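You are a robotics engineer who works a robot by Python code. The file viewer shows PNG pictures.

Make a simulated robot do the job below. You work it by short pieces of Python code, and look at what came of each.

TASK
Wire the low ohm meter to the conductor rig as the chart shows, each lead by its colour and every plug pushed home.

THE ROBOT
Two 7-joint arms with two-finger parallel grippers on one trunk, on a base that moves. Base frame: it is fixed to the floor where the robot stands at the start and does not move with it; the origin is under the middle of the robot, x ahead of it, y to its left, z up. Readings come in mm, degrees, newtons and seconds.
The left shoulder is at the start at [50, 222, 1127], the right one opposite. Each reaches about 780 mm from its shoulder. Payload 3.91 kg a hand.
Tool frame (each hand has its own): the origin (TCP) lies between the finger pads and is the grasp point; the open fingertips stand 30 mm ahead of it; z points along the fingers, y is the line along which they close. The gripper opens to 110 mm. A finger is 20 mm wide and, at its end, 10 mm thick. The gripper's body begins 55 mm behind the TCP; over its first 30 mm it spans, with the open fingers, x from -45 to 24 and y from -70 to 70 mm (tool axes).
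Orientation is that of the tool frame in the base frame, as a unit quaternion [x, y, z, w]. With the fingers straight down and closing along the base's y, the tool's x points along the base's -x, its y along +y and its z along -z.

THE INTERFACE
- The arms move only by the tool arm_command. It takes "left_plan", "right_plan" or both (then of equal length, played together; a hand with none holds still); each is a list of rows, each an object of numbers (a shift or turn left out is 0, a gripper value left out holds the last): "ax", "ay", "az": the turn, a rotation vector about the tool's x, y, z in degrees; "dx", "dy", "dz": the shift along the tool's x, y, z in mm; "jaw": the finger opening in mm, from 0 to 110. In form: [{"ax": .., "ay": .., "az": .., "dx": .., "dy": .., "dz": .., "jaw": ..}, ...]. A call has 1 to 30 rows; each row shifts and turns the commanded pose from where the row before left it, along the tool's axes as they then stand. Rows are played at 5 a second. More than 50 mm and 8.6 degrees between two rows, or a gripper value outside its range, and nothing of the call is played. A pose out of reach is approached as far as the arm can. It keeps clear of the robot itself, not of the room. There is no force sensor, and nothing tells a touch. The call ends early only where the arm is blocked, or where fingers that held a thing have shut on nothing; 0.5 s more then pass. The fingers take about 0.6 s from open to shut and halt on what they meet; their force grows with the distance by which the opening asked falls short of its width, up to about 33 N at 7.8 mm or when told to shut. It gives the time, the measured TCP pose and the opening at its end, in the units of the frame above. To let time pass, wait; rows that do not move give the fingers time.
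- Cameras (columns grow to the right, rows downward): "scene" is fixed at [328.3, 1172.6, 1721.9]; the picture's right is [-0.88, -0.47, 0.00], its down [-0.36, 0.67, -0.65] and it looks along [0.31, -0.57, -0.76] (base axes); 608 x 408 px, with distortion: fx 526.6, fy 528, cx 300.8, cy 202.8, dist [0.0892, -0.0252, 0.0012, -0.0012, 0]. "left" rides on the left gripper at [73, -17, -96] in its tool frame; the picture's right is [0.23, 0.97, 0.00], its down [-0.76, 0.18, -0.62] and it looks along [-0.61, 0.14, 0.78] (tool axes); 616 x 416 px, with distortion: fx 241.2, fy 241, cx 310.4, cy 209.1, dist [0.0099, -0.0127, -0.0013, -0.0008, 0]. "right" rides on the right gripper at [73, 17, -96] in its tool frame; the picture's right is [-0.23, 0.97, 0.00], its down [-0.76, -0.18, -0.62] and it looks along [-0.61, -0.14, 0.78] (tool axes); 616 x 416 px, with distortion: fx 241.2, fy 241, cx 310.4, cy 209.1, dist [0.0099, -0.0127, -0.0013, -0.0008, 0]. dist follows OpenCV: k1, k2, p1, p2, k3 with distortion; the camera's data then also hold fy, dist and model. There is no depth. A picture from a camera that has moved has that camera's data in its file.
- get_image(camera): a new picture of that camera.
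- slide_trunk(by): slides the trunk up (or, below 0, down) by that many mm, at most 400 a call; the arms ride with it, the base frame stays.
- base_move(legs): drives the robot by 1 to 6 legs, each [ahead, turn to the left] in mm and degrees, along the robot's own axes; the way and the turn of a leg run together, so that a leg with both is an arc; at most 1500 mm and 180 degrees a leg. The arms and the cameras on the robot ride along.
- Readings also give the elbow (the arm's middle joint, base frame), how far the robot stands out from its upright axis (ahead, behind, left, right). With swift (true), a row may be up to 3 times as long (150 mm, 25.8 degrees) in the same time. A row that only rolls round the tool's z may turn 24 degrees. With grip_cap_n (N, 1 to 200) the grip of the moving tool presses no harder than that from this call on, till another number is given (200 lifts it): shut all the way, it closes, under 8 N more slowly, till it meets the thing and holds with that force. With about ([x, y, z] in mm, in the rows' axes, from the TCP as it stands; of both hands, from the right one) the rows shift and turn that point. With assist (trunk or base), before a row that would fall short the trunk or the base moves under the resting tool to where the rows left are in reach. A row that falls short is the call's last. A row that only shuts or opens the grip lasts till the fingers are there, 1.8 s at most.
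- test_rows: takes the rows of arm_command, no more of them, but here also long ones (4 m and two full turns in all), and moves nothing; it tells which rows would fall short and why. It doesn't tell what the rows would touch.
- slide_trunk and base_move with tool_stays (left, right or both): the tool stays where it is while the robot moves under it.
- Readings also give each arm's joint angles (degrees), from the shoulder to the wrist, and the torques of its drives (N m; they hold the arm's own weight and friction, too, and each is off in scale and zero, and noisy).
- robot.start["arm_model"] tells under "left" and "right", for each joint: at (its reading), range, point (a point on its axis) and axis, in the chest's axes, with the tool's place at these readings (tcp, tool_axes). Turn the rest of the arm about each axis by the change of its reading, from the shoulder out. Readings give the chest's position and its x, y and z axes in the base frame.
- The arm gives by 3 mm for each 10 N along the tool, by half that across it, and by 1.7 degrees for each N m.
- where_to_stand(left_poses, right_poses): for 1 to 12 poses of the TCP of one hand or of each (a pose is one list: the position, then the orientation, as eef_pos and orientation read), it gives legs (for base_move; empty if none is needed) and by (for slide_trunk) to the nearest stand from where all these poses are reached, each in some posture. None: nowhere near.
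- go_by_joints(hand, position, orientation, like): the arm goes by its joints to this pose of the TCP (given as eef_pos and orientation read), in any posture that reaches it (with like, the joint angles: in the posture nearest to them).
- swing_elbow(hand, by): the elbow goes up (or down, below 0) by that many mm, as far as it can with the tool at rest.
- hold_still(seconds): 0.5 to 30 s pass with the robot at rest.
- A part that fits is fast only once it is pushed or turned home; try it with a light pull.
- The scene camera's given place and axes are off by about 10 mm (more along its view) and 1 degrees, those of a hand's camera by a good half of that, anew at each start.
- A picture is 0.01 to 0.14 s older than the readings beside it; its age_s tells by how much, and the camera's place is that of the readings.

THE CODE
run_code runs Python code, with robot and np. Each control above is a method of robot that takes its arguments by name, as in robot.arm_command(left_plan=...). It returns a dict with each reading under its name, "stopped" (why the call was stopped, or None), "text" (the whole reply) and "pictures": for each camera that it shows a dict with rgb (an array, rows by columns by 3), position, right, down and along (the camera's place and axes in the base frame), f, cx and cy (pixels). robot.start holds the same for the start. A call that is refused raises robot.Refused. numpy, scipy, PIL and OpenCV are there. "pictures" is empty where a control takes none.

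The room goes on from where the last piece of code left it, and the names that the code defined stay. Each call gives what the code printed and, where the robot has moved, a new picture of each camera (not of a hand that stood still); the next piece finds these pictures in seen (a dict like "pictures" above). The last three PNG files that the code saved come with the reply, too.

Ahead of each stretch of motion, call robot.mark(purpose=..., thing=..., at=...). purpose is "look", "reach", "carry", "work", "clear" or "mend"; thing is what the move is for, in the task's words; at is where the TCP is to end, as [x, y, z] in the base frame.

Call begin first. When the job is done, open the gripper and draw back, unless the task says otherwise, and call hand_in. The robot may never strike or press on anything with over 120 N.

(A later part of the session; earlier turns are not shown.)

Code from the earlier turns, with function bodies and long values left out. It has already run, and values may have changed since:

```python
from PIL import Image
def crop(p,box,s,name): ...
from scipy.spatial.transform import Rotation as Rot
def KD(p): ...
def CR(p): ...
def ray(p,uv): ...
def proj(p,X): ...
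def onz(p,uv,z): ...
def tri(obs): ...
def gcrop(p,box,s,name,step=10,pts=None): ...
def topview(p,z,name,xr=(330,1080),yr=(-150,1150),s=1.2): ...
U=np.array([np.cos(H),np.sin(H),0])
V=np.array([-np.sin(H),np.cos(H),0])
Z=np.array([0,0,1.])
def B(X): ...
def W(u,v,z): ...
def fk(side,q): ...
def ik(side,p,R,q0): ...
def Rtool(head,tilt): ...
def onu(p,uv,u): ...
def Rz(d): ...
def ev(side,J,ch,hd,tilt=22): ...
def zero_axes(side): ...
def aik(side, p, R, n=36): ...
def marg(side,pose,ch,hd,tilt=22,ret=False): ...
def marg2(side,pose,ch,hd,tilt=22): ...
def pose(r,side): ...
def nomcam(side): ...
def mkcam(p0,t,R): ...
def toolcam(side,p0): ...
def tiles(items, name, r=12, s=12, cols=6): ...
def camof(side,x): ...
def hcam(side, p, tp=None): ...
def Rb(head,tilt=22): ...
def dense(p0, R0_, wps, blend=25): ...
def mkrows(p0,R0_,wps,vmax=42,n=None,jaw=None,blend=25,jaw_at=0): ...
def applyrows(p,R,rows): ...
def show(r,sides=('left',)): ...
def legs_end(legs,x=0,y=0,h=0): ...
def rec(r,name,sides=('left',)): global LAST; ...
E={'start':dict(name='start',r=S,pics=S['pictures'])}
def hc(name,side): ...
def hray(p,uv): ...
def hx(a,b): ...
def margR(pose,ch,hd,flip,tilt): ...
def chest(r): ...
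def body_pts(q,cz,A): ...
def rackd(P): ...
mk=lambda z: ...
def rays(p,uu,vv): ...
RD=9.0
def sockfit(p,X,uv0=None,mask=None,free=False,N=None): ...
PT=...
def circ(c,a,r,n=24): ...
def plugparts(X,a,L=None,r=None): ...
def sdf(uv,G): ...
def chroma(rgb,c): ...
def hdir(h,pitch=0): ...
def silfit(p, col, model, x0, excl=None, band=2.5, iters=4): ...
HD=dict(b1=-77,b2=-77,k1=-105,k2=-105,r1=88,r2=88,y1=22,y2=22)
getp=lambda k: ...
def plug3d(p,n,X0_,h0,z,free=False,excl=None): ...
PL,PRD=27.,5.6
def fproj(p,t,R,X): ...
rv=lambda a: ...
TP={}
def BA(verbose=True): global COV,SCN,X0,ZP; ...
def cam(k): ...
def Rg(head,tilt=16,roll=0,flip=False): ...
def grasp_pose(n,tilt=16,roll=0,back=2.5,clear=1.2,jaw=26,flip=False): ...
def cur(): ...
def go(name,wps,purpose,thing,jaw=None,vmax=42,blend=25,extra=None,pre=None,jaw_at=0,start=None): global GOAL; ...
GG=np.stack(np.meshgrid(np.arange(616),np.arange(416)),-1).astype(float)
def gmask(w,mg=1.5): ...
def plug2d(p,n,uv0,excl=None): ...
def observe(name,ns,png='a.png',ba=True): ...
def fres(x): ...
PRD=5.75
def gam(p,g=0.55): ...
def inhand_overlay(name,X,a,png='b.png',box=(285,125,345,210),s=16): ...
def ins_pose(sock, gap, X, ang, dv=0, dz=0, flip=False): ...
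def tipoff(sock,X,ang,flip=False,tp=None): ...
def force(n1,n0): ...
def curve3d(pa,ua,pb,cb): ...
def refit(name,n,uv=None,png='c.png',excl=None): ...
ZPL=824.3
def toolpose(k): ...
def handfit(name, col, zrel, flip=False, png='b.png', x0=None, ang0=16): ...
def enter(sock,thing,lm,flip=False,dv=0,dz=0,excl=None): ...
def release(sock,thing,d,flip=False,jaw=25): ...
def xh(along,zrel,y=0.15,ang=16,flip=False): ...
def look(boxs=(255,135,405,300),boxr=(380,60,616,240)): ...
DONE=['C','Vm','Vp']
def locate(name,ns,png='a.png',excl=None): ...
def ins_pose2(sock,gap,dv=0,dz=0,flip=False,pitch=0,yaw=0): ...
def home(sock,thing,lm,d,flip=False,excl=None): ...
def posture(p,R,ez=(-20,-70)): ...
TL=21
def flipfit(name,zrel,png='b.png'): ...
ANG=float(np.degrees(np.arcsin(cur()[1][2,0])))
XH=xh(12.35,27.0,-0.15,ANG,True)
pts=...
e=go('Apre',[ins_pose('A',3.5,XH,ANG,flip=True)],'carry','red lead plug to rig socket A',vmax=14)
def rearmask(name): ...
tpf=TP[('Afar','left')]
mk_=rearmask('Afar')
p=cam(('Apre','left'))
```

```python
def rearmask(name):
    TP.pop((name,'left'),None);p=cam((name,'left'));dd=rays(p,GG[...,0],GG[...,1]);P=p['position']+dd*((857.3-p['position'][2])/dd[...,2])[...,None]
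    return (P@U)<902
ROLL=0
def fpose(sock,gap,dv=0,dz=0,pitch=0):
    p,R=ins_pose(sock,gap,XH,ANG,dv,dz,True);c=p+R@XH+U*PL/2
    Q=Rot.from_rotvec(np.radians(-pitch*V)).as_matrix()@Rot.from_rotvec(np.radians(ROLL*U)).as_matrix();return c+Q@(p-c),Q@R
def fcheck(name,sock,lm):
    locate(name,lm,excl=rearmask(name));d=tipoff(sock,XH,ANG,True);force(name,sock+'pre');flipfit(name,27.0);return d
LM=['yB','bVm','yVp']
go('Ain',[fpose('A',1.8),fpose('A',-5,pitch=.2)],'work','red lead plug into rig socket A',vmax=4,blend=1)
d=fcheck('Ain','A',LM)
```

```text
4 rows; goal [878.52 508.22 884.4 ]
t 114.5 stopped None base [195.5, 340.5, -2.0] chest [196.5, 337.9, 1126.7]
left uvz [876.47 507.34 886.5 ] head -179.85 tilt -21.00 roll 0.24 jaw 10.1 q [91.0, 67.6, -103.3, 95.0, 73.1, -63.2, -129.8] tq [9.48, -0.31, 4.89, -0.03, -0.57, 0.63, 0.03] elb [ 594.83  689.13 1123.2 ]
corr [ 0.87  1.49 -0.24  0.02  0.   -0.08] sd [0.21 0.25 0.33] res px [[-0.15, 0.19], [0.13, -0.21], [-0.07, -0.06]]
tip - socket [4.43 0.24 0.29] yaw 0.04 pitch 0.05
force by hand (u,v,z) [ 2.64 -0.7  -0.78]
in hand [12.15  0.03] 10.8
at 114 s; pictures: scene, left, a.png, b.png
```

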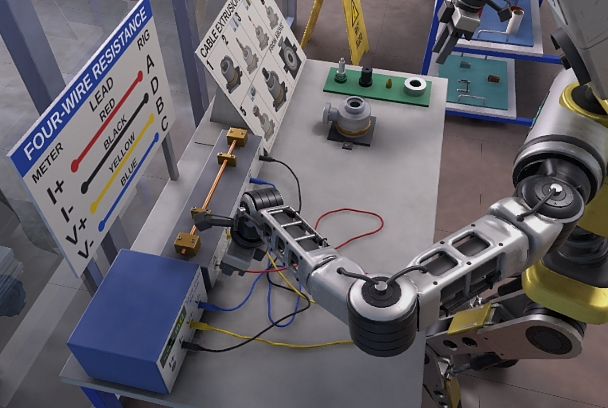

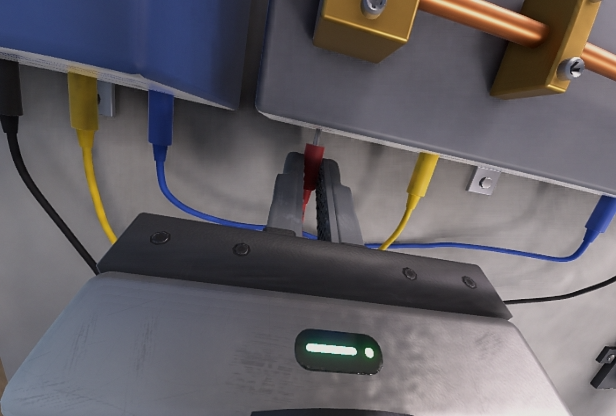

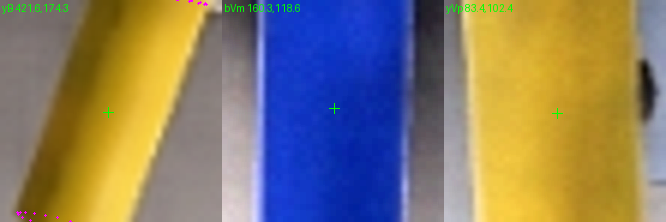

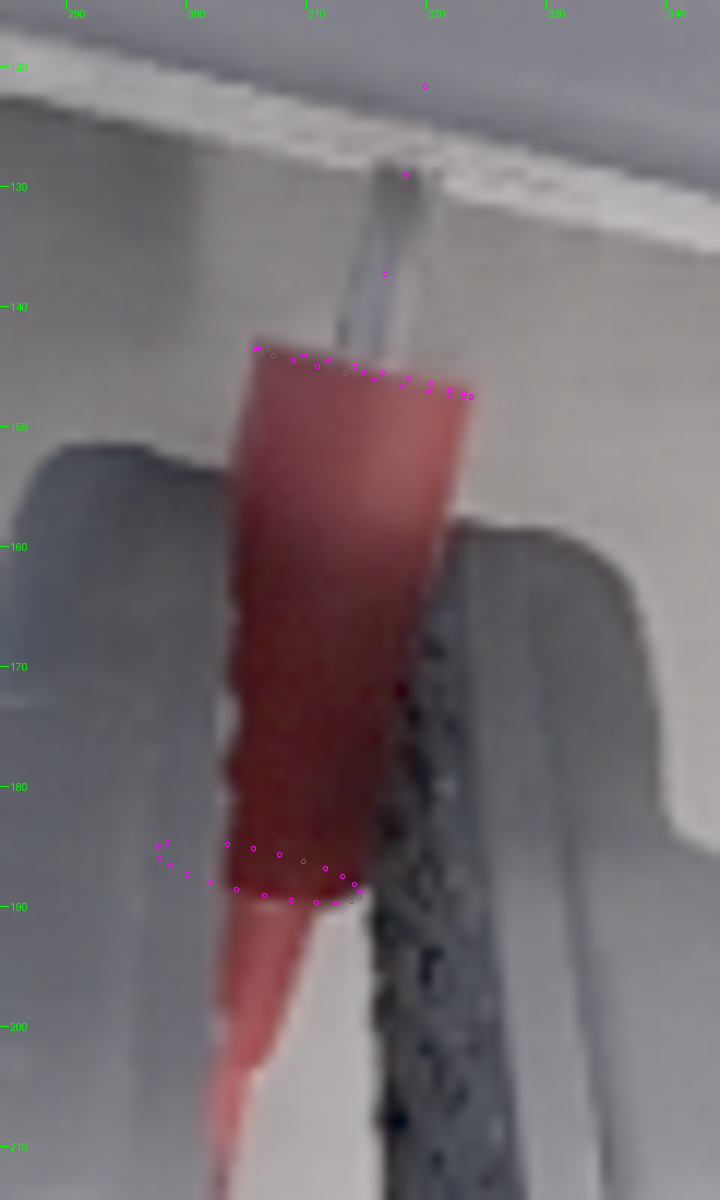

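```python
go('Apush',[fpose('A',-21.5,d[1]*.7,d[2]*.7,pitch=1.0)],'work','red lead plug in rig socket A',vmax=5,start=GOAL)
d2=fcheck('Apush','A',LM);Image.open('b.png').save('c.png')
if abs(d2[0]-14.15)<0.8:
    go('Apull',[fpose('A',-(d2[0]-2.9),d2[1],d2[2])],'work','light pull: red lead plug in rig socket A',vmax=6,start=GOAL)
    d=fcheck('Apull','A',LM)
```

```text
6 rows; goal [894.64 508.39 884.24]
t 115.9 stopped None base [195.4, 340.4, -2.0] chest [194.5, 337.7, 1128.6]
left uvz [886.3  506.15 885.9 ] head -179.71 tilt -20.68 roll 0.10 jaw 10.1 q [90.6, 65.7, -102.9, 91.5, 74.5, -63.3, -131.6] tq [12.22, -1.08, 6.59, -3.85, -2.15, 2.2, -0.03] elb [ 601.84  685.18 1121.1 ]
corr [ 1.44  1.48 -0.76  0.01 -0.   -0.07] sd [0.22 0.25 0.34] res px [[-0.21, 0.13], [0.19, -0.27], [-0.07, -0.02]]
tip - socket [14.41  0.33  0.29] yaw 0.23 pitch -0.25
force by hand (u,v,z) [15.13 -0.39 -2.75]
in hand [10.12  0.08] 13.4
2 rows; goal [885.12 508.55 884.78]
t 116.5 stopped None base [195.9, 340.5, -2.0] chest [196.6, 338.2, 1126.4]
left uvz [885.99 506.14 885.8 ] head -179.91 tilt -21.16 roll -0.10 jaw 10.1 q [90.7, 66.4, -102.8, 92.9, 73.3, -63.3, -130.6] tq [9.58, -0.21, 5.04, 0.6, -0.12, 0.3, 0.03] elb [ 599.83  685.41 1122.6 ]
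corr [ 1.37  1.62 -0.08  0.01 -0.   -0.02] sd [0.21 0.25 0.33] res px [[-0.06, 0.0], [0.06, -0.29], [-0.06, 0.13]]
tip - socket [14.22  0.23  0.53] yaw 0.19 pitch 0.26
force by hand (u,v,z) [-1.1  -0.97  1.49]
in hand [10.34  0.08] 12.3
at 117 s; pictures: scene, left, c.png, a.png, b.png
```

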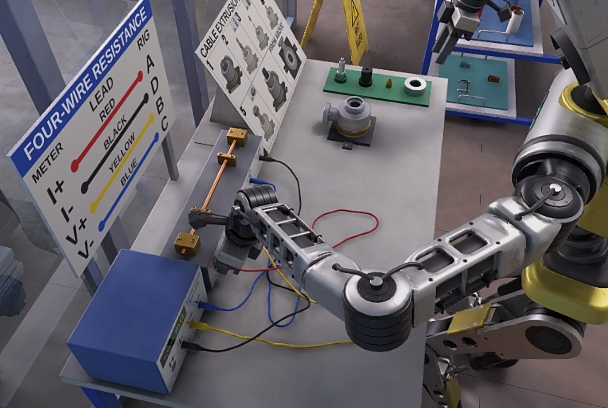

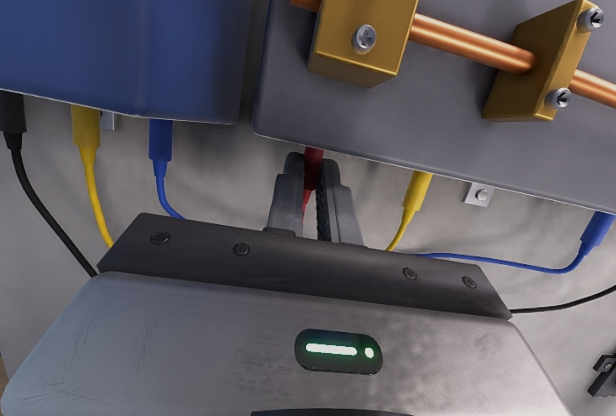

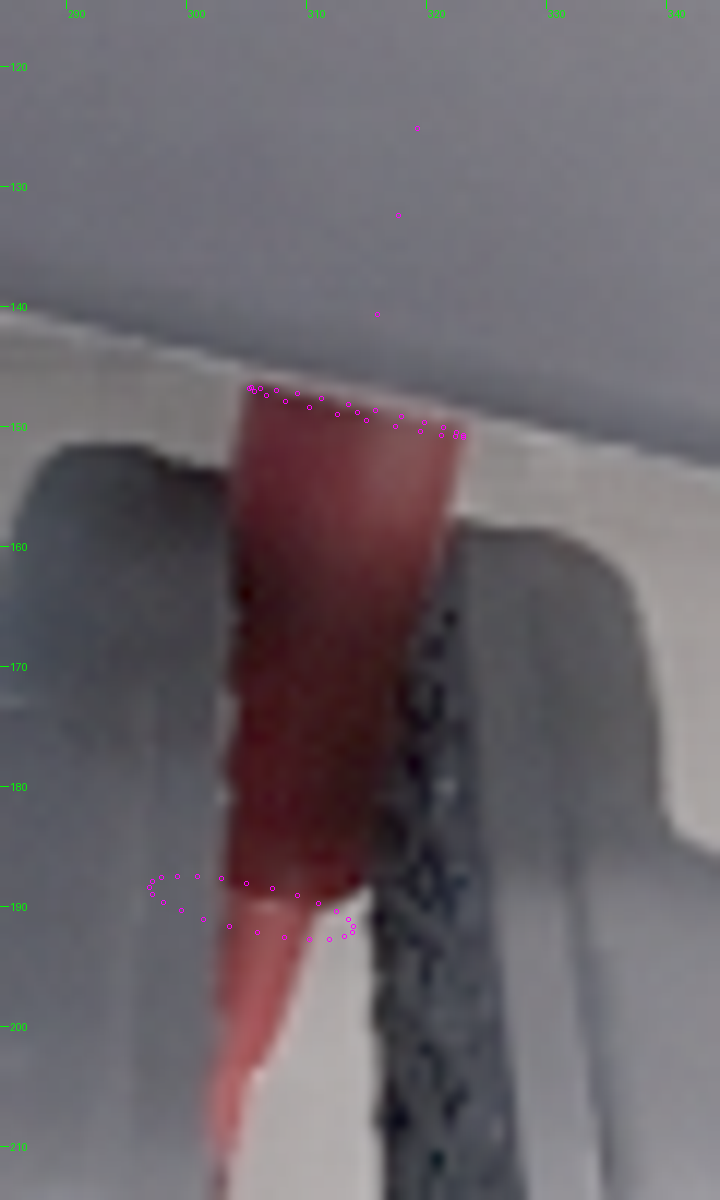

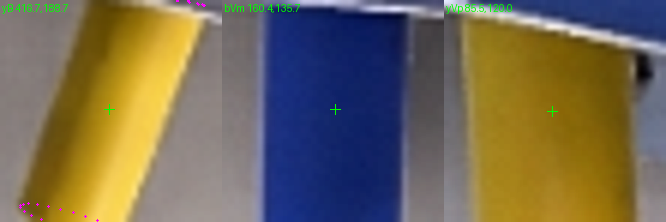

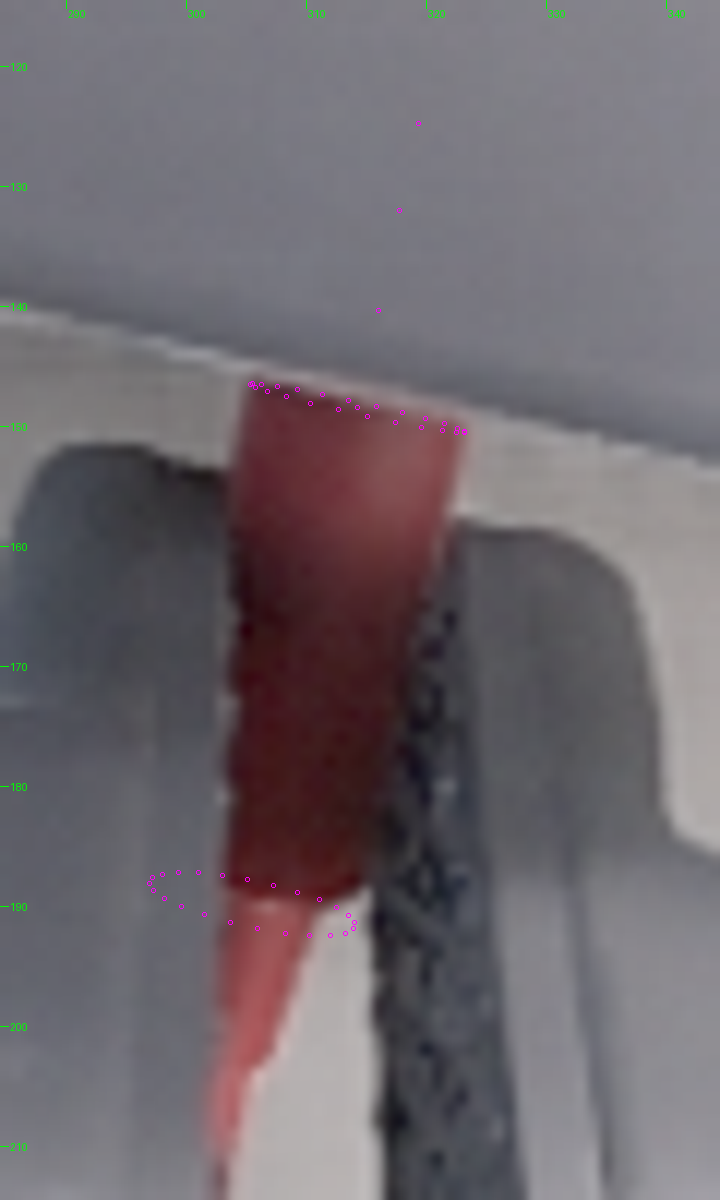

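```python
DONE.append('A')
ims=[]
for n in('Afar','Apre','Apull'): gcrop(E[n]['pics']['scene'],(310,200,410,310),6,'c.png');ims.append(np.array(Image.open('c.png')))
Image.fromarray(np.hstack(ims)).save('c.png')
r=robot.get_image(camera='right');gcrop(r['pictures']['right'],(380,40,616,240),5,'b.png')
```

```text
at 117 s; pictures: c.png, b.png
```

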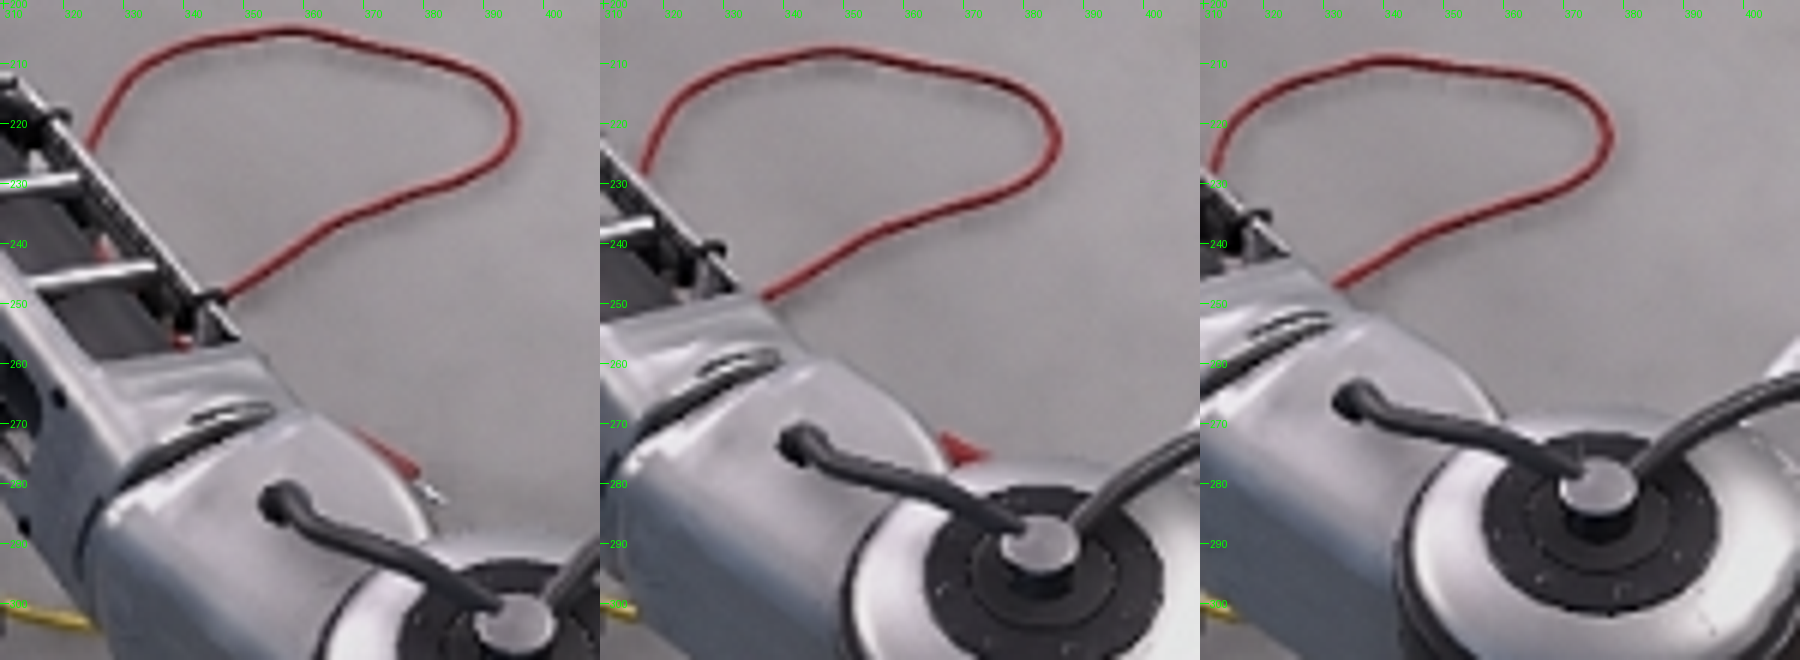

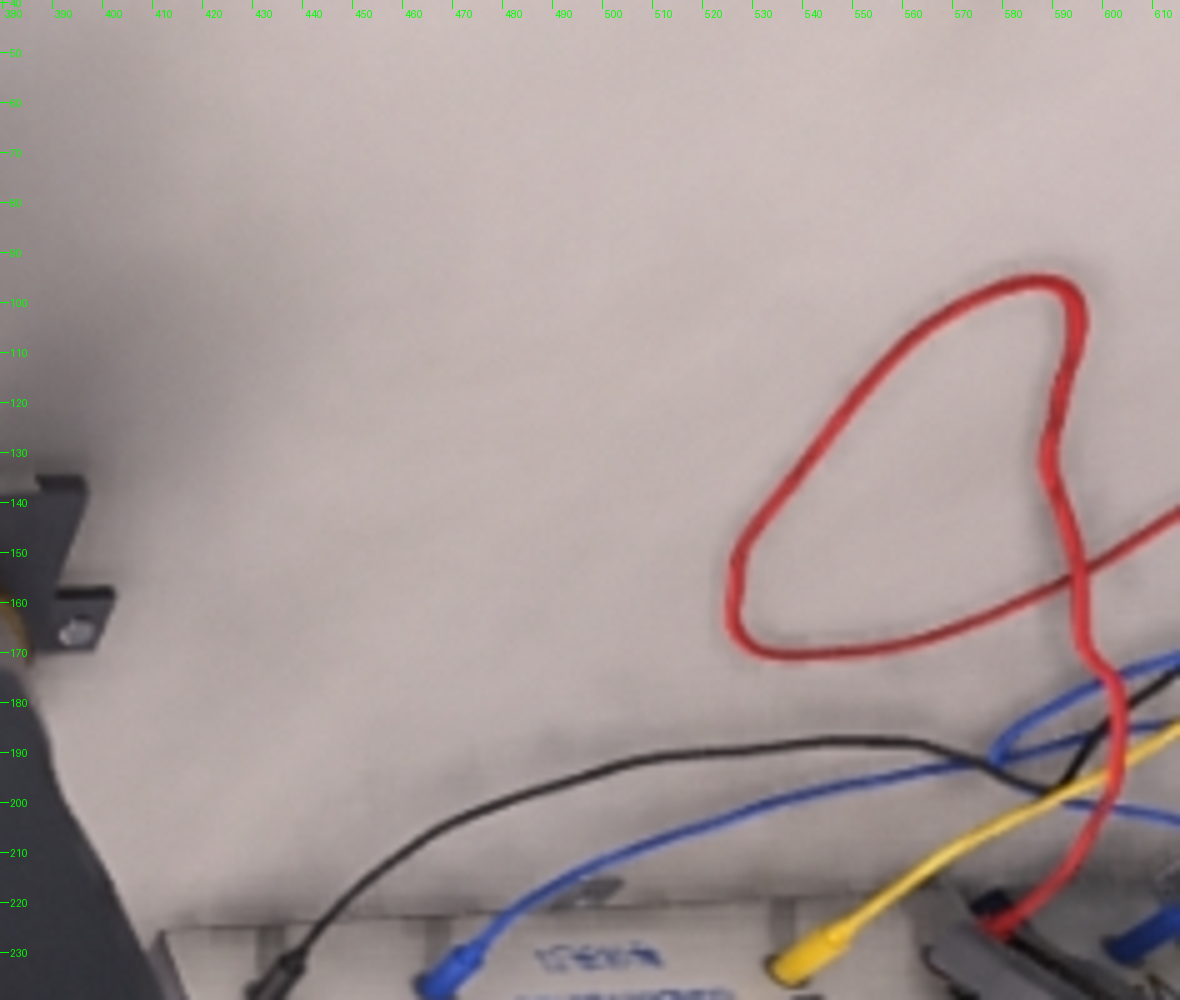

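```python
ps_=cam(('Apre','scene'));P1=onz(ps_,(368,275.5),ZPL);P2=onz(ps_,(376,279),ZPL);dd=B(P2-P1)
PT['r1n']=P1;HD['r1n']=float(np.degrees(np.arctan2(dd[1],dd[0])));print(B(P1),HD['r1n'])
pn,Rn=release('A','red lead plug in A',d,flip=True)
pg,Rq=grasp_pose('r1n',tilt=TL,flip=True,clear=1.1)
e=go('r1pre',[(pn+Z*32-U*12,Rn),(W(740,470,955),Rg(70,TL,0,True)),(pg+Z*62+U*18,Rg(HD['r1n']-10,TL,0,True)),(pg+Z*35,Rq)],'reach','second red lead plug',start=(pn,Rn),blend=22,vmax=44)
```

```text
[617.24 442.54 824.3 ] 164.97262107941467
t 117.2 stopped None base [195.6, 340.5, -2.0] chest [195.6, 338.1, 1127.0]
left uvz [887.73 506.08 886.3 ] head -179.91 tilt -21.16 roll -0.10 jaw 25.2 q [90.7, 66.0, -102.7, 92.4, 73.4, -63.3, -130.8] tq [9.6, 0.26, 4.74, 0.17, -0.29, 0.23, 0.0] elb [ 601.41  685.5  1125.8 ]
24 rows; goal [630.04 439.11 886.59]
t 122.5 stopped None base [195.6, 340.5, -2.0] chest [196.6, 338.5, 1125.5]
left uvz [630.3  437.06 886.9 ] head -15.00 tilt -20.98 roll 0.00 jaw 25.2 q [87.5, 66.6, -100.0, 122.7, 100.4, -91.4, 57.6] tq [6.89, 0.67, 3.86, 0.78, 0.26, -0.13, 0.0] elb [ 597.97  685.8  1115.8 ]
at 122 s; pictures: scene, left
```

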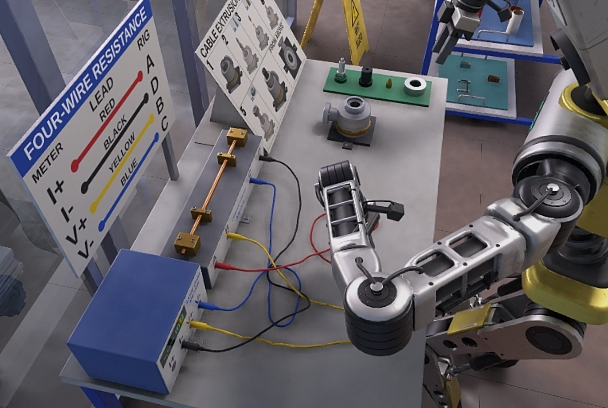

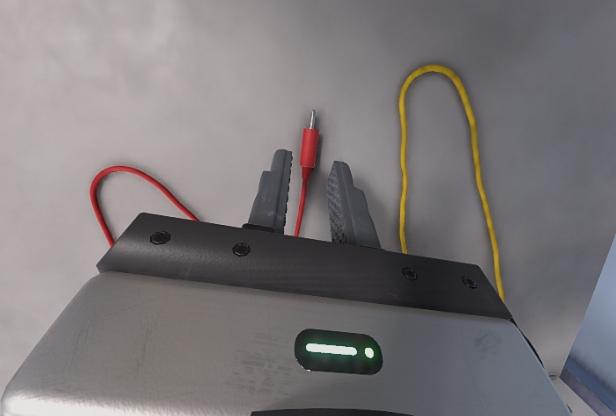

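```python
refit('r1pre','r1n',(309,148))
pg,Rq=grasp_pose('r1n',tilt=TL,flip=True,clear=1.2)
ANG=TL;XH=xh(12.8,27.6,0,ANG,True);ROLL=12
p1,R1=fpose('Ip',35)
def route(p0,R0_): return [(p0+Z*35,R0_),(W(665,470,960),Rg(115,TL,0,True)),(W(740,600,965),Rg(55,TL,5,True)),(p1+Z*28-U*22-V*6,Rg(5,TL,ROLL,True)),(p1,R1)]
rows=mkrows(*cur(),[(pg,Rq)],n=1)+mkrows(pg,Rq,route(pg,Rq),n=24,blend=20)+mkrows(p1,R1,[fpose('Ip',-22,pitch=1)],n=3)
t=robot.test_rows(left_plan=rows)['text'];print(t)
if t.startswith('every'):
    e=go('r1grip',[(pg+Z*14,Rq),(pg,Rq)],'reach','second red lead plug',vmax=14,blend=5,extra=[{},{'jaw':0}])
    zr=(.7*cur()[0][2]+.3*pg[2])-823.4;ANG=float(np.degrees(np.arcsin(cur()[1][2,0])));print(B(cur()[0]),zr,ANG)
    XH=flipfit('r1grip',zr)
```

```text
r1n [608.8  443.41 824.3 ] moved [-8.44  0.87  0.  ] head 170.1 rms 6.8
plug in tool [-1.64 -0.2  65.96] tcp [630.16 437.95 886.49]
every row is in reach
7 rows; goal [621.86 441.14 851.69]
t 124.3 stopped None base [195.6, 340.5, -2.0] chest [196.6, 338.5, 1125.5]
left uvz [621.14 439.2  852.6 ] head -10.01 tilt -20.99 roll 0.11 jaw 10.3 q [82.6, 67.4, -102.1, 122.6, 96.0, -85.5, 61.2] tq [6.86, 0.64, 3.55, 1.2, 0.3, -0.12, 0.0] elb [ 595.85  691.03 1103.9 ]
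[621.2  440.14 851.39] 28.08040222338593 21.008673136545095
in hand [12.42  0.04] 11.0
at 124 s; pictures: scene, left, c.png, b.png
```

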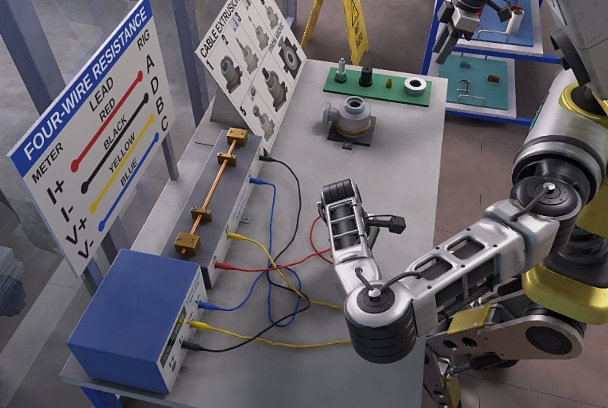

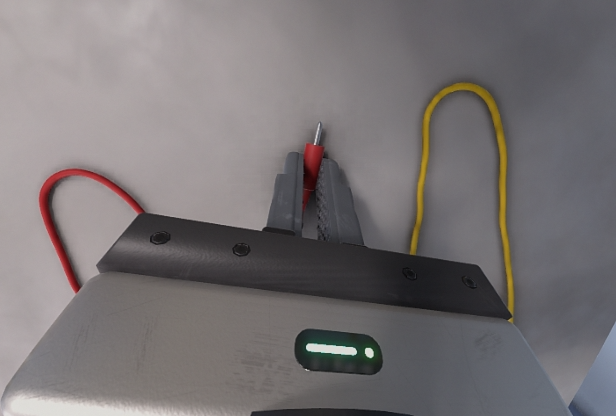

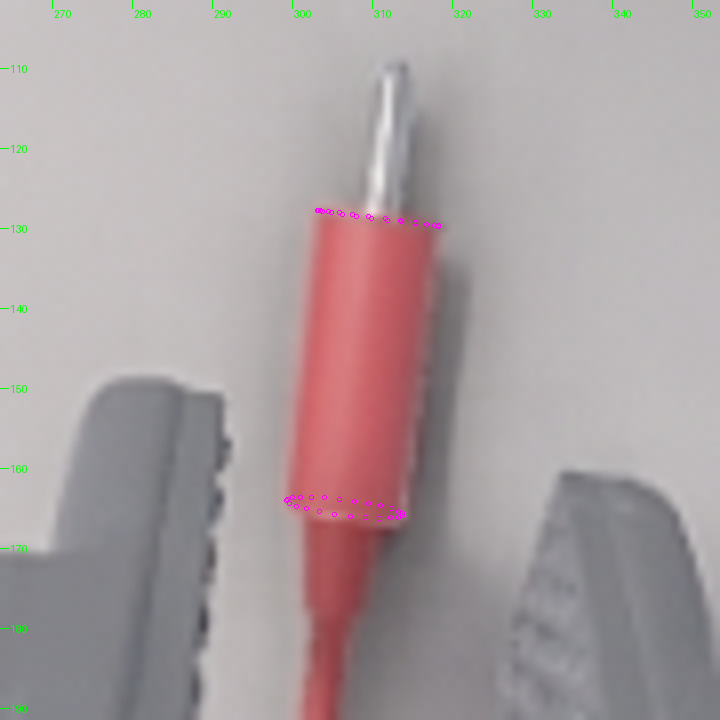

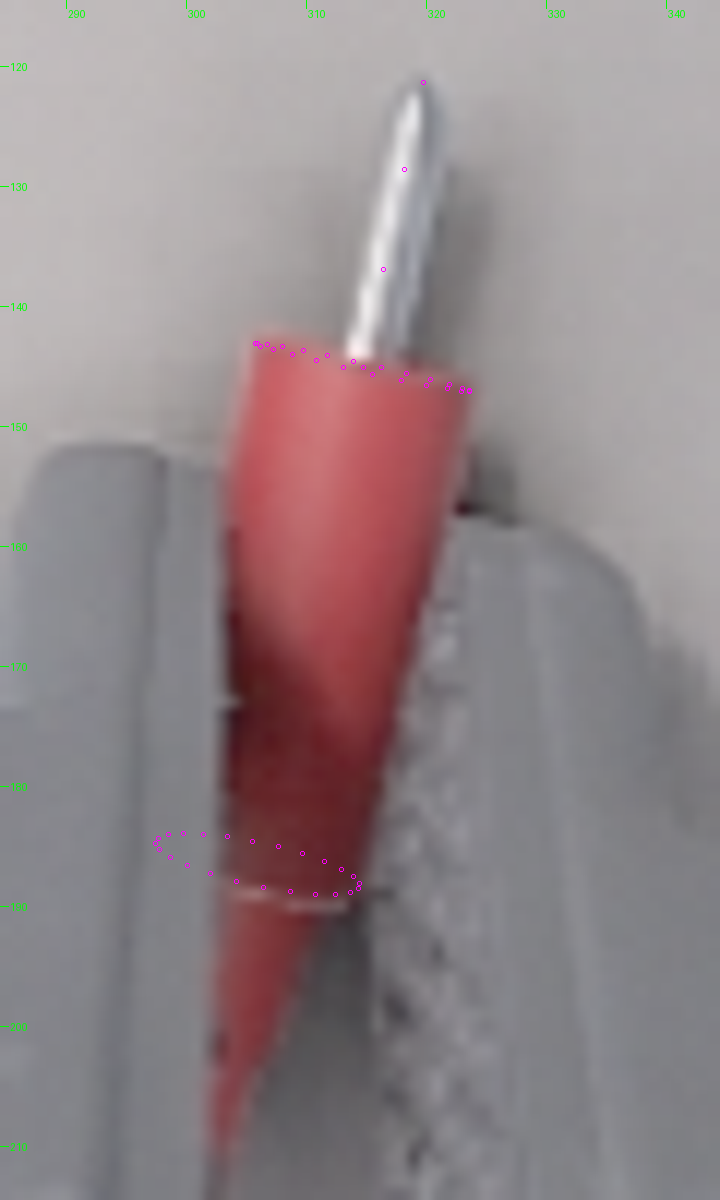

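```python
ZR=27.9;XH=xh(12.45,ZR,0.0,ANG,True)
p1,R1=fpose('Ip',35)
e=go('Ipfar',route(*cur()),'carry','red lead plug to meter socket I+',vmax=44,blend=20)
flipfit('Ipfar',ZR)
locate('Ipfar',['Ip','bVm','yVp']);d=tipoff('Ip',XH,ANG,True)
```

```text
25 rows; goal [838.11 712.84 884.57]
t 129.7 stopped None base [195.6, 340.5, -2.0] chest [194.8, 338.4, 1127.1]
left uvz [837.72 713.91 884.8 ] head -179.77 tilt -20.72 roll -11.75 jaw 10.3 q [84.8, 89.7, -97.6, 91.8, 69.7, -61.8, -155.6] tq [5.38, 1.28, 4.58, 0.37, -0.38, 0.21, 0.07] elb [ 497.8   752.81 1120.3 ]
in hand [12.29  0.14] 10.7
corr [ 0.73  1.07 -0.42  0.06  0.01 -0.12] sd [0.13 0.17 0.39] res px [[0.02, -0.05], [-0.34, 0.16], [0.08, 0.36]]
tip - socket [-34.11   2.4   -0.53] yaw 0.13 pitch 0.18
at 130 s; pictures: scene, left, b.png, a.png
```

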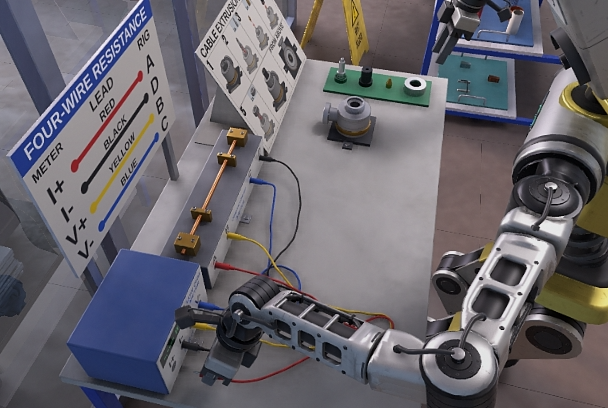

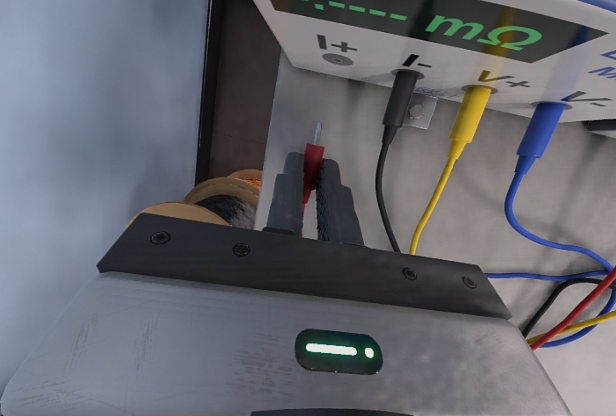

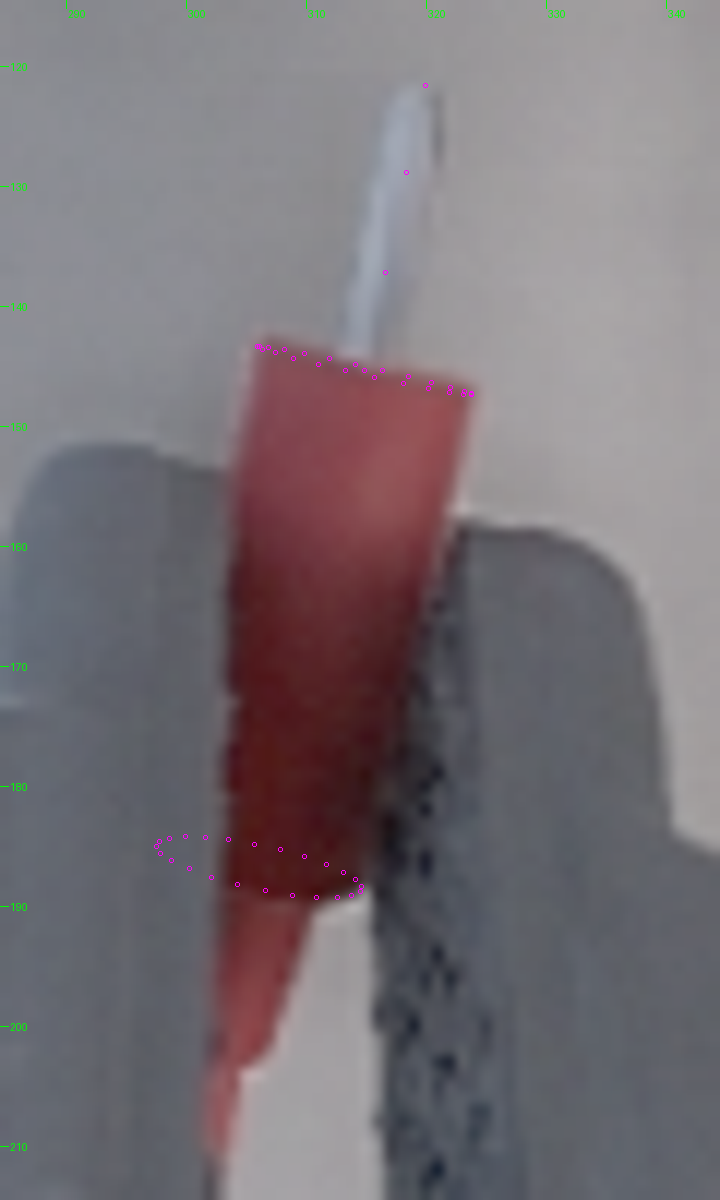

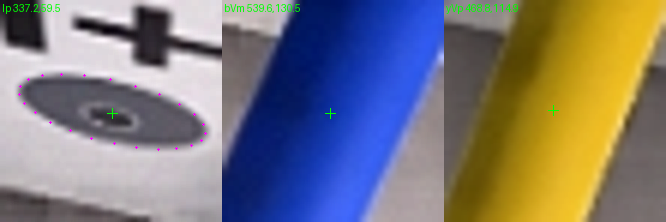

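```python
XH=xh(12.4,ZR,-0.15,ANG,True)
p=cam(('Ipfar','left'));m=np.ones((416,616),bool)
locate('Ipfar',['Ip','Im','Vp','Vm'],png='c.png');d=tipoff('Ip',XH,ANG,True);tpa=TP[('Ipfar','left')]
locate('Ipfar',['Ip','bVm','yVp']);tpb=TP[('Ipfar','left')]
tpf=((tpa[0]+tpb[0])/2,tpb[1]) if np.linalg.norm(tpa[0]-tpb[0])<1.5 else tpb
mk_=rearmask('Ipfar');TP[('Ipfar','left')]=tpf;p=cam(('Ipfar','left'));d=tipoff('Ip',XH,ANG,True)
LM=['kIm','yVp','bVm']
for n in LM:
    x,_=plug2d(p,n,None,mk_&gmask(10));new=onz(p,x,PT[n][2]);print(n,B(new-PT[n]));PT[n]=new
e=go('Ippre',[fpose('Ip',3.5)],'carry','red lead plug to meter socket I+',vmax=14)
locate('Ippre',LM,excl=rearmask('Ippre'));d=tipoff('Ip',XH,ANG,True)
p=cam(('Ippre','left'));gcrop(gam(p),(285,90,355,160),12,'b.png',pts=proj(p,circ(PT['Ip'],U,RD)))
```

```text
corr [ 0.65  0.86  0.16  0.   -0.01  0.01] sd [0.28 0.23 0.98] res px [[-0.0, -0.01]]
corr [ 0.66  0.8   0.17 -0.03 -0.01  0.09] sd [0.09 0.13 0.28] res px [[0.04, -0.01], [-0.12, 0.07], [0.08, -0.06], [-0.01, -0.01]]
tip - socket [-34.31   2.4    0.1 ] yaw 0.33 pitch 0.18
corr [ 0.73  1.07 -0.42  0.06  0.01 -0.12] sd [0.13 0.17 0.39] res px [[0.02, -0.05], [-0.34, 0.16], [0.08, 0.36]]
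tip - socket [-34.23   2.42  -0.2 ] yaw 0.13 pitch 0.18
kIm [-0.61  0.26  0.  ]
yVp [-0.18 -0.1   0.  ]
bVm [-0.26 -0.44  0.  ]
4 rows; goal [869.66 712.69 884.54]
t 130.9 stopped None base [195.6, 340.5, -2.0] chest [194.8, 338.3, 1127.1]
left uvz [867.96 710.88 884.2 ] head -179.77 tilt -20.72 roll -11.75 jaw 10.3 q [84.4, 84.0, -96.7, 84.3, 71.3, -61.7, -157.7] tq [6.44, 1.2, 4.73, -0.55, -0.3, 0.3, -0.02] elb [ 523.93  738.25 1119.9 ]
corr [ 1.27  0.8   0.    0.   -0.01  0.03] sd [0.22 0.33 0.65] res px [[-0.03, -0.01], [-0.04, 0.0], [0.06, -0.11]]
tip - socket [-4.14 -0.48 -0.69] yaw 0.26 pitch 0.15
at 131 s; pictures: scene, left, c.png, a.png, b.png
```

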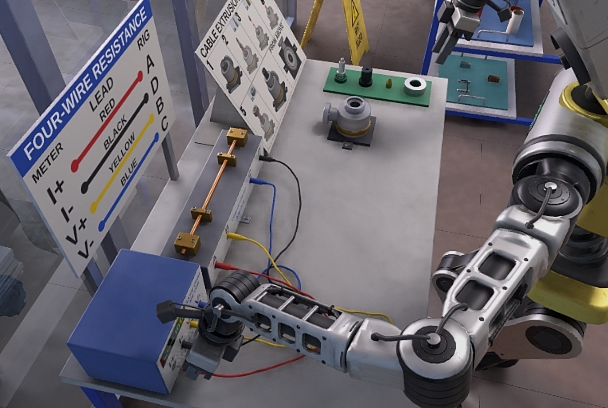

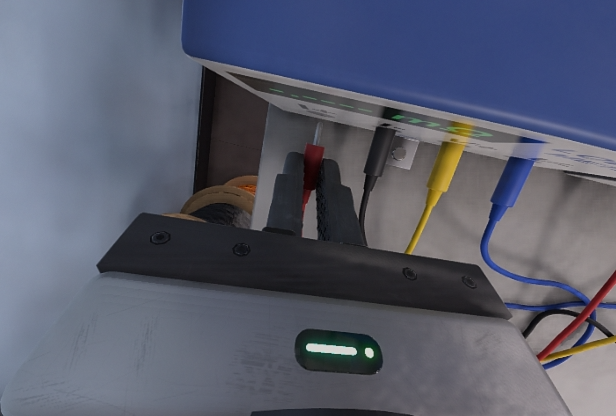

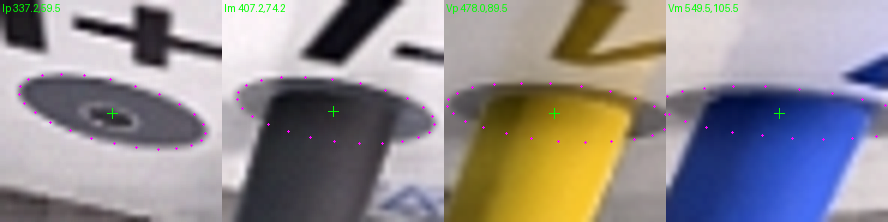

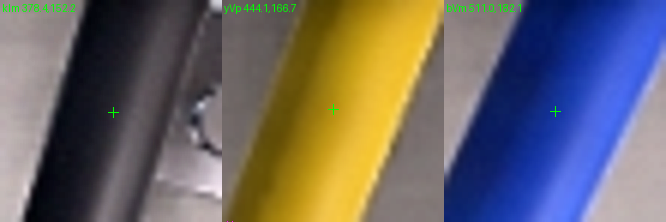

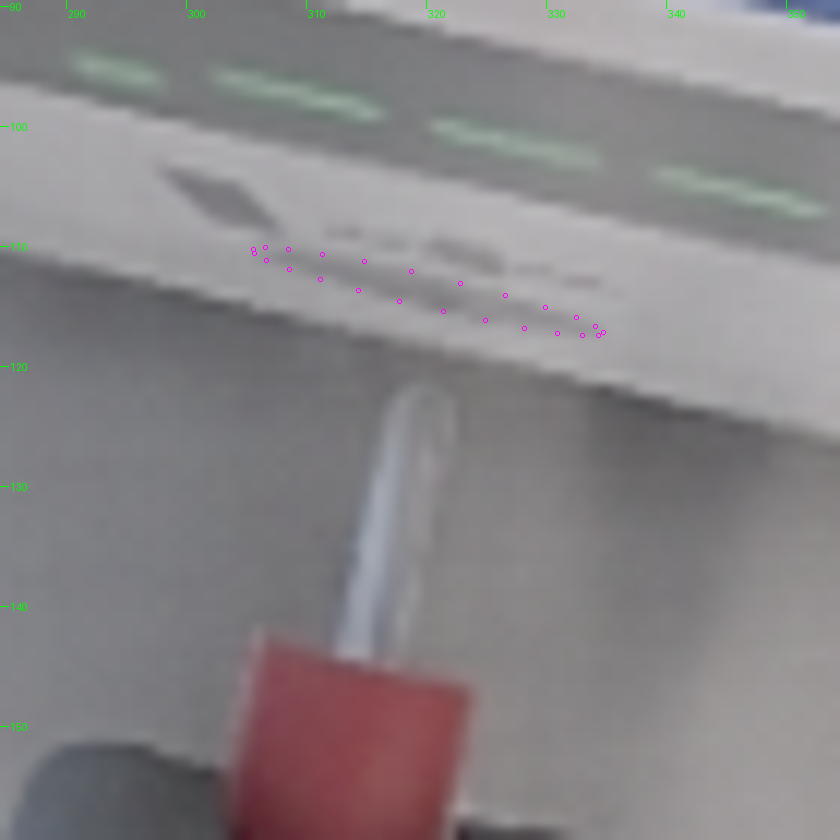

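```python
go('Ipin',[fpose('Ip',1.8,0,-.15),fpose('Ip',-5,0,-.15,pitch=.2)],'work','red lead plug into meter socket I+',vmax=4,blend=1)
d=fcheck('Ipin','Ip',LM)
if d[0]>2.5 and abs(d[1:]).max()<1.4:
    go('Ippush',[fpose('Ip',-21.8,d[1]*.6,d[2]*.6,pitch=1.0)],'work','red lead plug in meter socket I+',vmax=5,start=GOAL)
    d2=fcheck('Ippush','Ip',LM);Image.open('b.png').save('c.png')
    if abs(d2[0]-14.25)<0.8:
        go('Ippull',[fpose('Ip',-(d2[0]-3.0),d2[1]*.7,d2[2]*.7)],'work','light pull: red lead plug in meter socket I+',vmax=6,start=GOAL)
        d=fcheck('Ippull','Ip',LM)
```

```text
4 rows; goal [878.07 712.69 884.3 ]
t 131.9 stopped None base [195.6, 340.5, -2.0] chest [194.7, 338.3, 1127.1]
left uvz [875.19 712.36 884.7 ] head -180.19 tilt -20.26 roll -12.24 jaw 10.3 q [84.3, 82.3, -96.5, 81.8, 71.8, -61.9, -159.3] tq [7.32, 0.27, 5.39, -0.6, -0.53, 0.57, -0.01] elb [ 534.14  735.41 1119.2 ]
corr [ 0.9   1.09 -0.33  0.01  0.    0.01] sd [0.22 0.33 0.65] res px [[0.06, -0.08], [-0.09, 0.04], [-0.0, -0.09]]
tip - socket [ 2.71  0.55 -0.73] yaw -0.15 pitch -0.26
force by hand (u,v,z) [1.31 0.26 1.18]
in hand [12.34  0.01] 11.7
6 rows; goal [894.49 713.02 883.64]
t 133.1 stopped None base [195.5, 340.4, -2.0] chest [195.2, 337.6, 1127.6]
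left uvz [886.3  712.07 885.2 ] head -180.10 tilt -20.14 roll -12.22 jaw 10.3 q [84.0, 79.8, -96.1, 77.9, 72.8, -62.0, -160.6] tq [9.86, -1.19, 6.62, -2.08, -1.42, 2.42, 0.0] elb [ 543.08  727.84 1115.1 ]
corr [ 0.49  1.   -0.77  0.02  0.01  0.02] sd [0.23 0.35 0.68] res px [[0.14, 0.06], [-0.07, -0.02], [-0.1, -0.15]]
tip - socket [14.01  0.68 -0.94] yaw 0.09 pitch -0.42
force by hand (u,v,z) [12.53  2.52 -1.27]
in hand [4.24 0.04] 15.0
2 rows; goal [884.17 713.16 883.88]
t 133.8 stopped None base [195.9, 340.6, -2.0] chest [197.0, 338.4, 1126.8]
left uvz [886.01 712.15 885.  ] head -180.37 tilt -20.47 roll -12.36 jaw 10.3 q [83.9, 80.7, -95.9, 79.4, 72.1, -61.7, -160.1] tq [7.29, 1.24, 4.94, 0.18, -0.03, -0.17, -0.02] elb [ 543.27  733.17 1116.5 ]
corr [ 1.03  1.63 -0.35  0.01 -0.    0.02] sd [0.23 0.34 0.66] res px [[-0.01, -0.01], [-0.07, -0.09], [0.01, -0.05]]
tip - socket [13.94  0.47 -0.85] yaw -0.29 pitch -0.05
force by hand (u,v,z) [-4.07 -1.41  3.42]
in hand [ 5.62 -0.13] 14.9
at 134 s; pictures: scene, left, c.png, a.png, b.png
```

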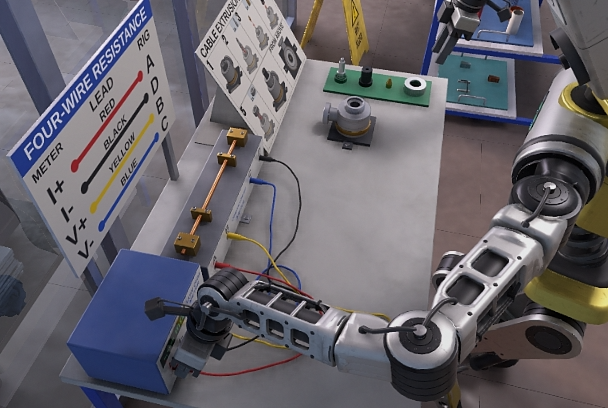

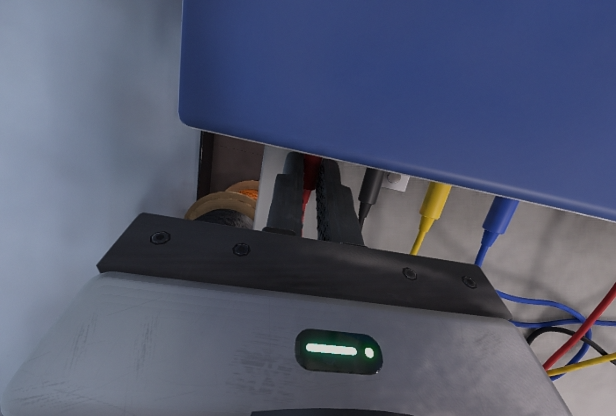

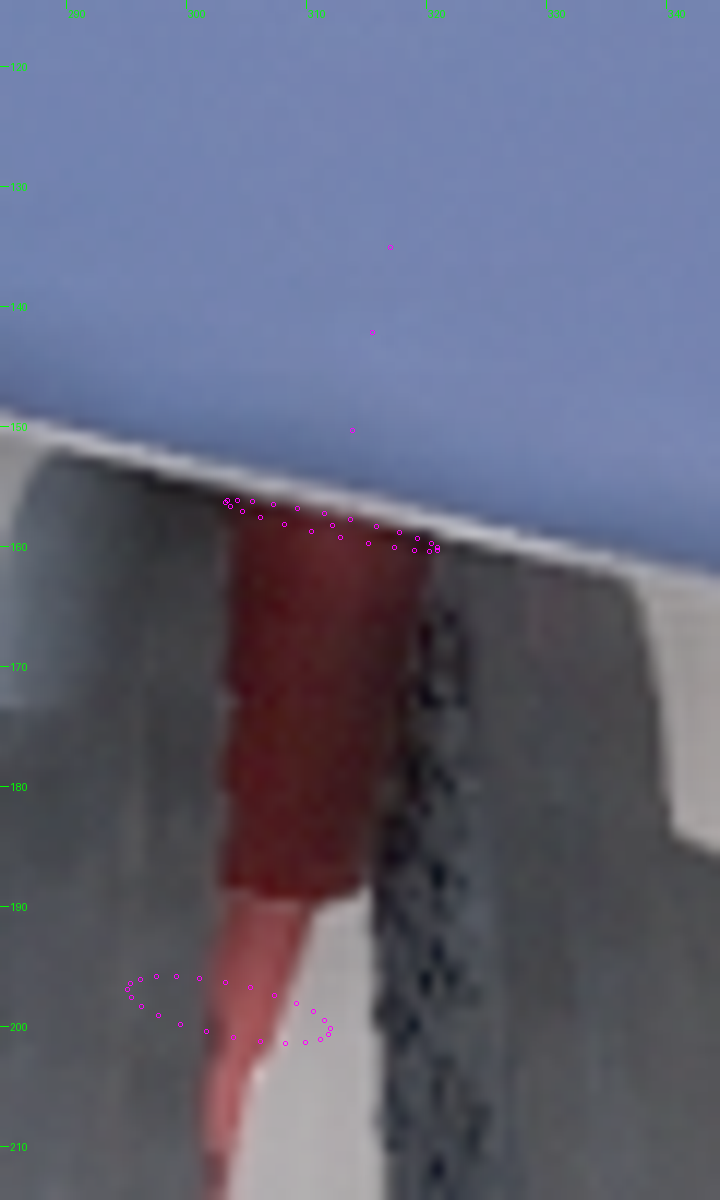

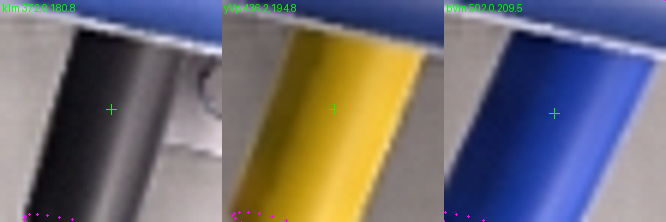

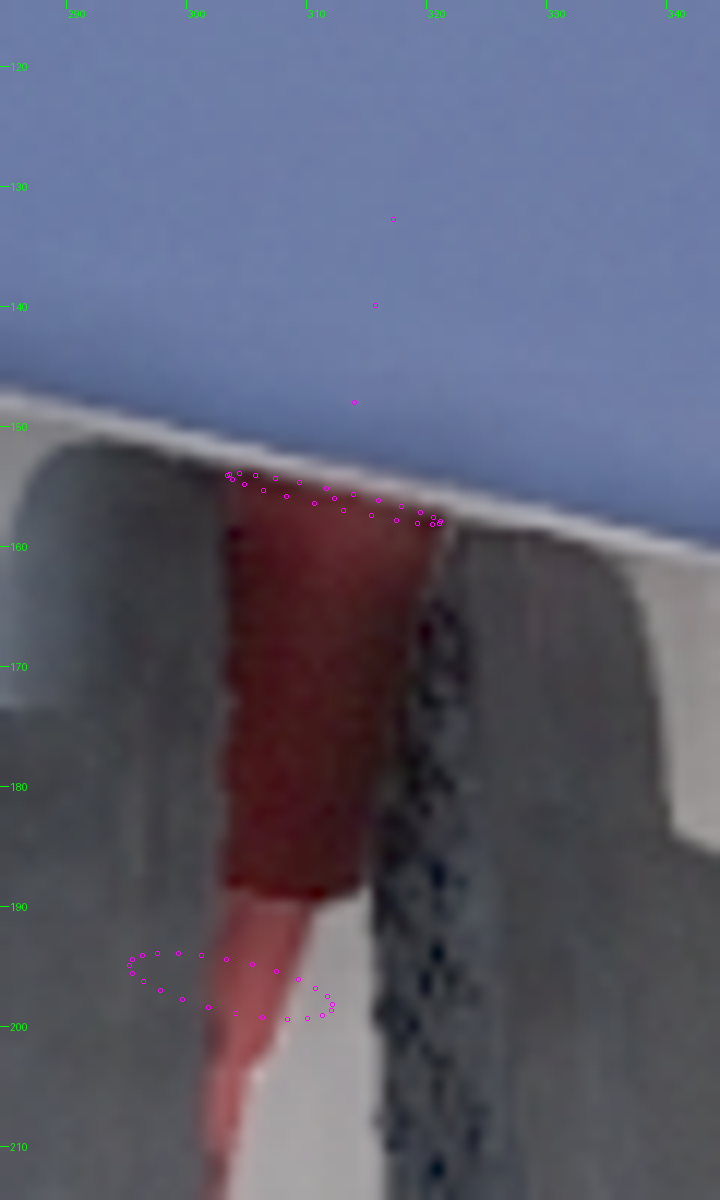

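```python
DONE.append('Ip')
pn,Rn=fpose('Ip',-(d[0]-0.2),d[1]*.8,d[2]*.9)
robot.mark(purpose='clear',thing='red lead plug in I+',at=pn.round(1).tolist())
r=robot.arm_command(left_plan=mkrows(*GOAL,[(pn,Rn)],vmax=5)+[{'jaw':25}]);rec(r,'Ipopen')
e=go('end',[(pn-Rn[:,2]*40,Rn),(W(785,470,1005),Rg(0,30,0,True))],'clear','low ohm meter and leads',start=(pn,Rn),blend=22,jaw=60,jaw_at=4)
gcrop(e['pics']['left'],(0,0,616,260),3,'a.png',step=20)
gcrop(e['pics']['scene'],(140,120,440,408),5,'b.png',step=20)
```

```text
t 134.5 stopped None base [195.5, 340.4, -2.0] chest [195.5, 338.9, 1127.0]
left uvz [886.13 712.22 885.3 ] head -180.26 tilt -20.48 roll -12.34 jaw 24.9 q [83.8, 80.5, -95.8, 79.0, 72.2, -61.7, -160.3] tq [7.37, 0.61, 4.54, -0.25, -0.27, 0.2, 0.03] elb [ 541.42  728.6  1118.9 ]
10 rows; goal [ 785.  470. 1005.]
t 137.0 stopped None base [195.6, 340.5, -2.0] chest [195.4, 339.0, 1126.7]
left uvz [ 782.87  468.65 1006.4 ] head -180.28 tilt -29.72 roll -0.38 jaw 59.8 q [96.6, 77.2, -87.5, 126.0, 69.1, -84.3, -114.1] tq [6.22, -0.13, 4.31, -0.82, -0.35, 0.23, -0.03] elb [ 554.29  721.73 1136.3 ]
at 137 s; pictures: scene, left, a.png, b.png
```

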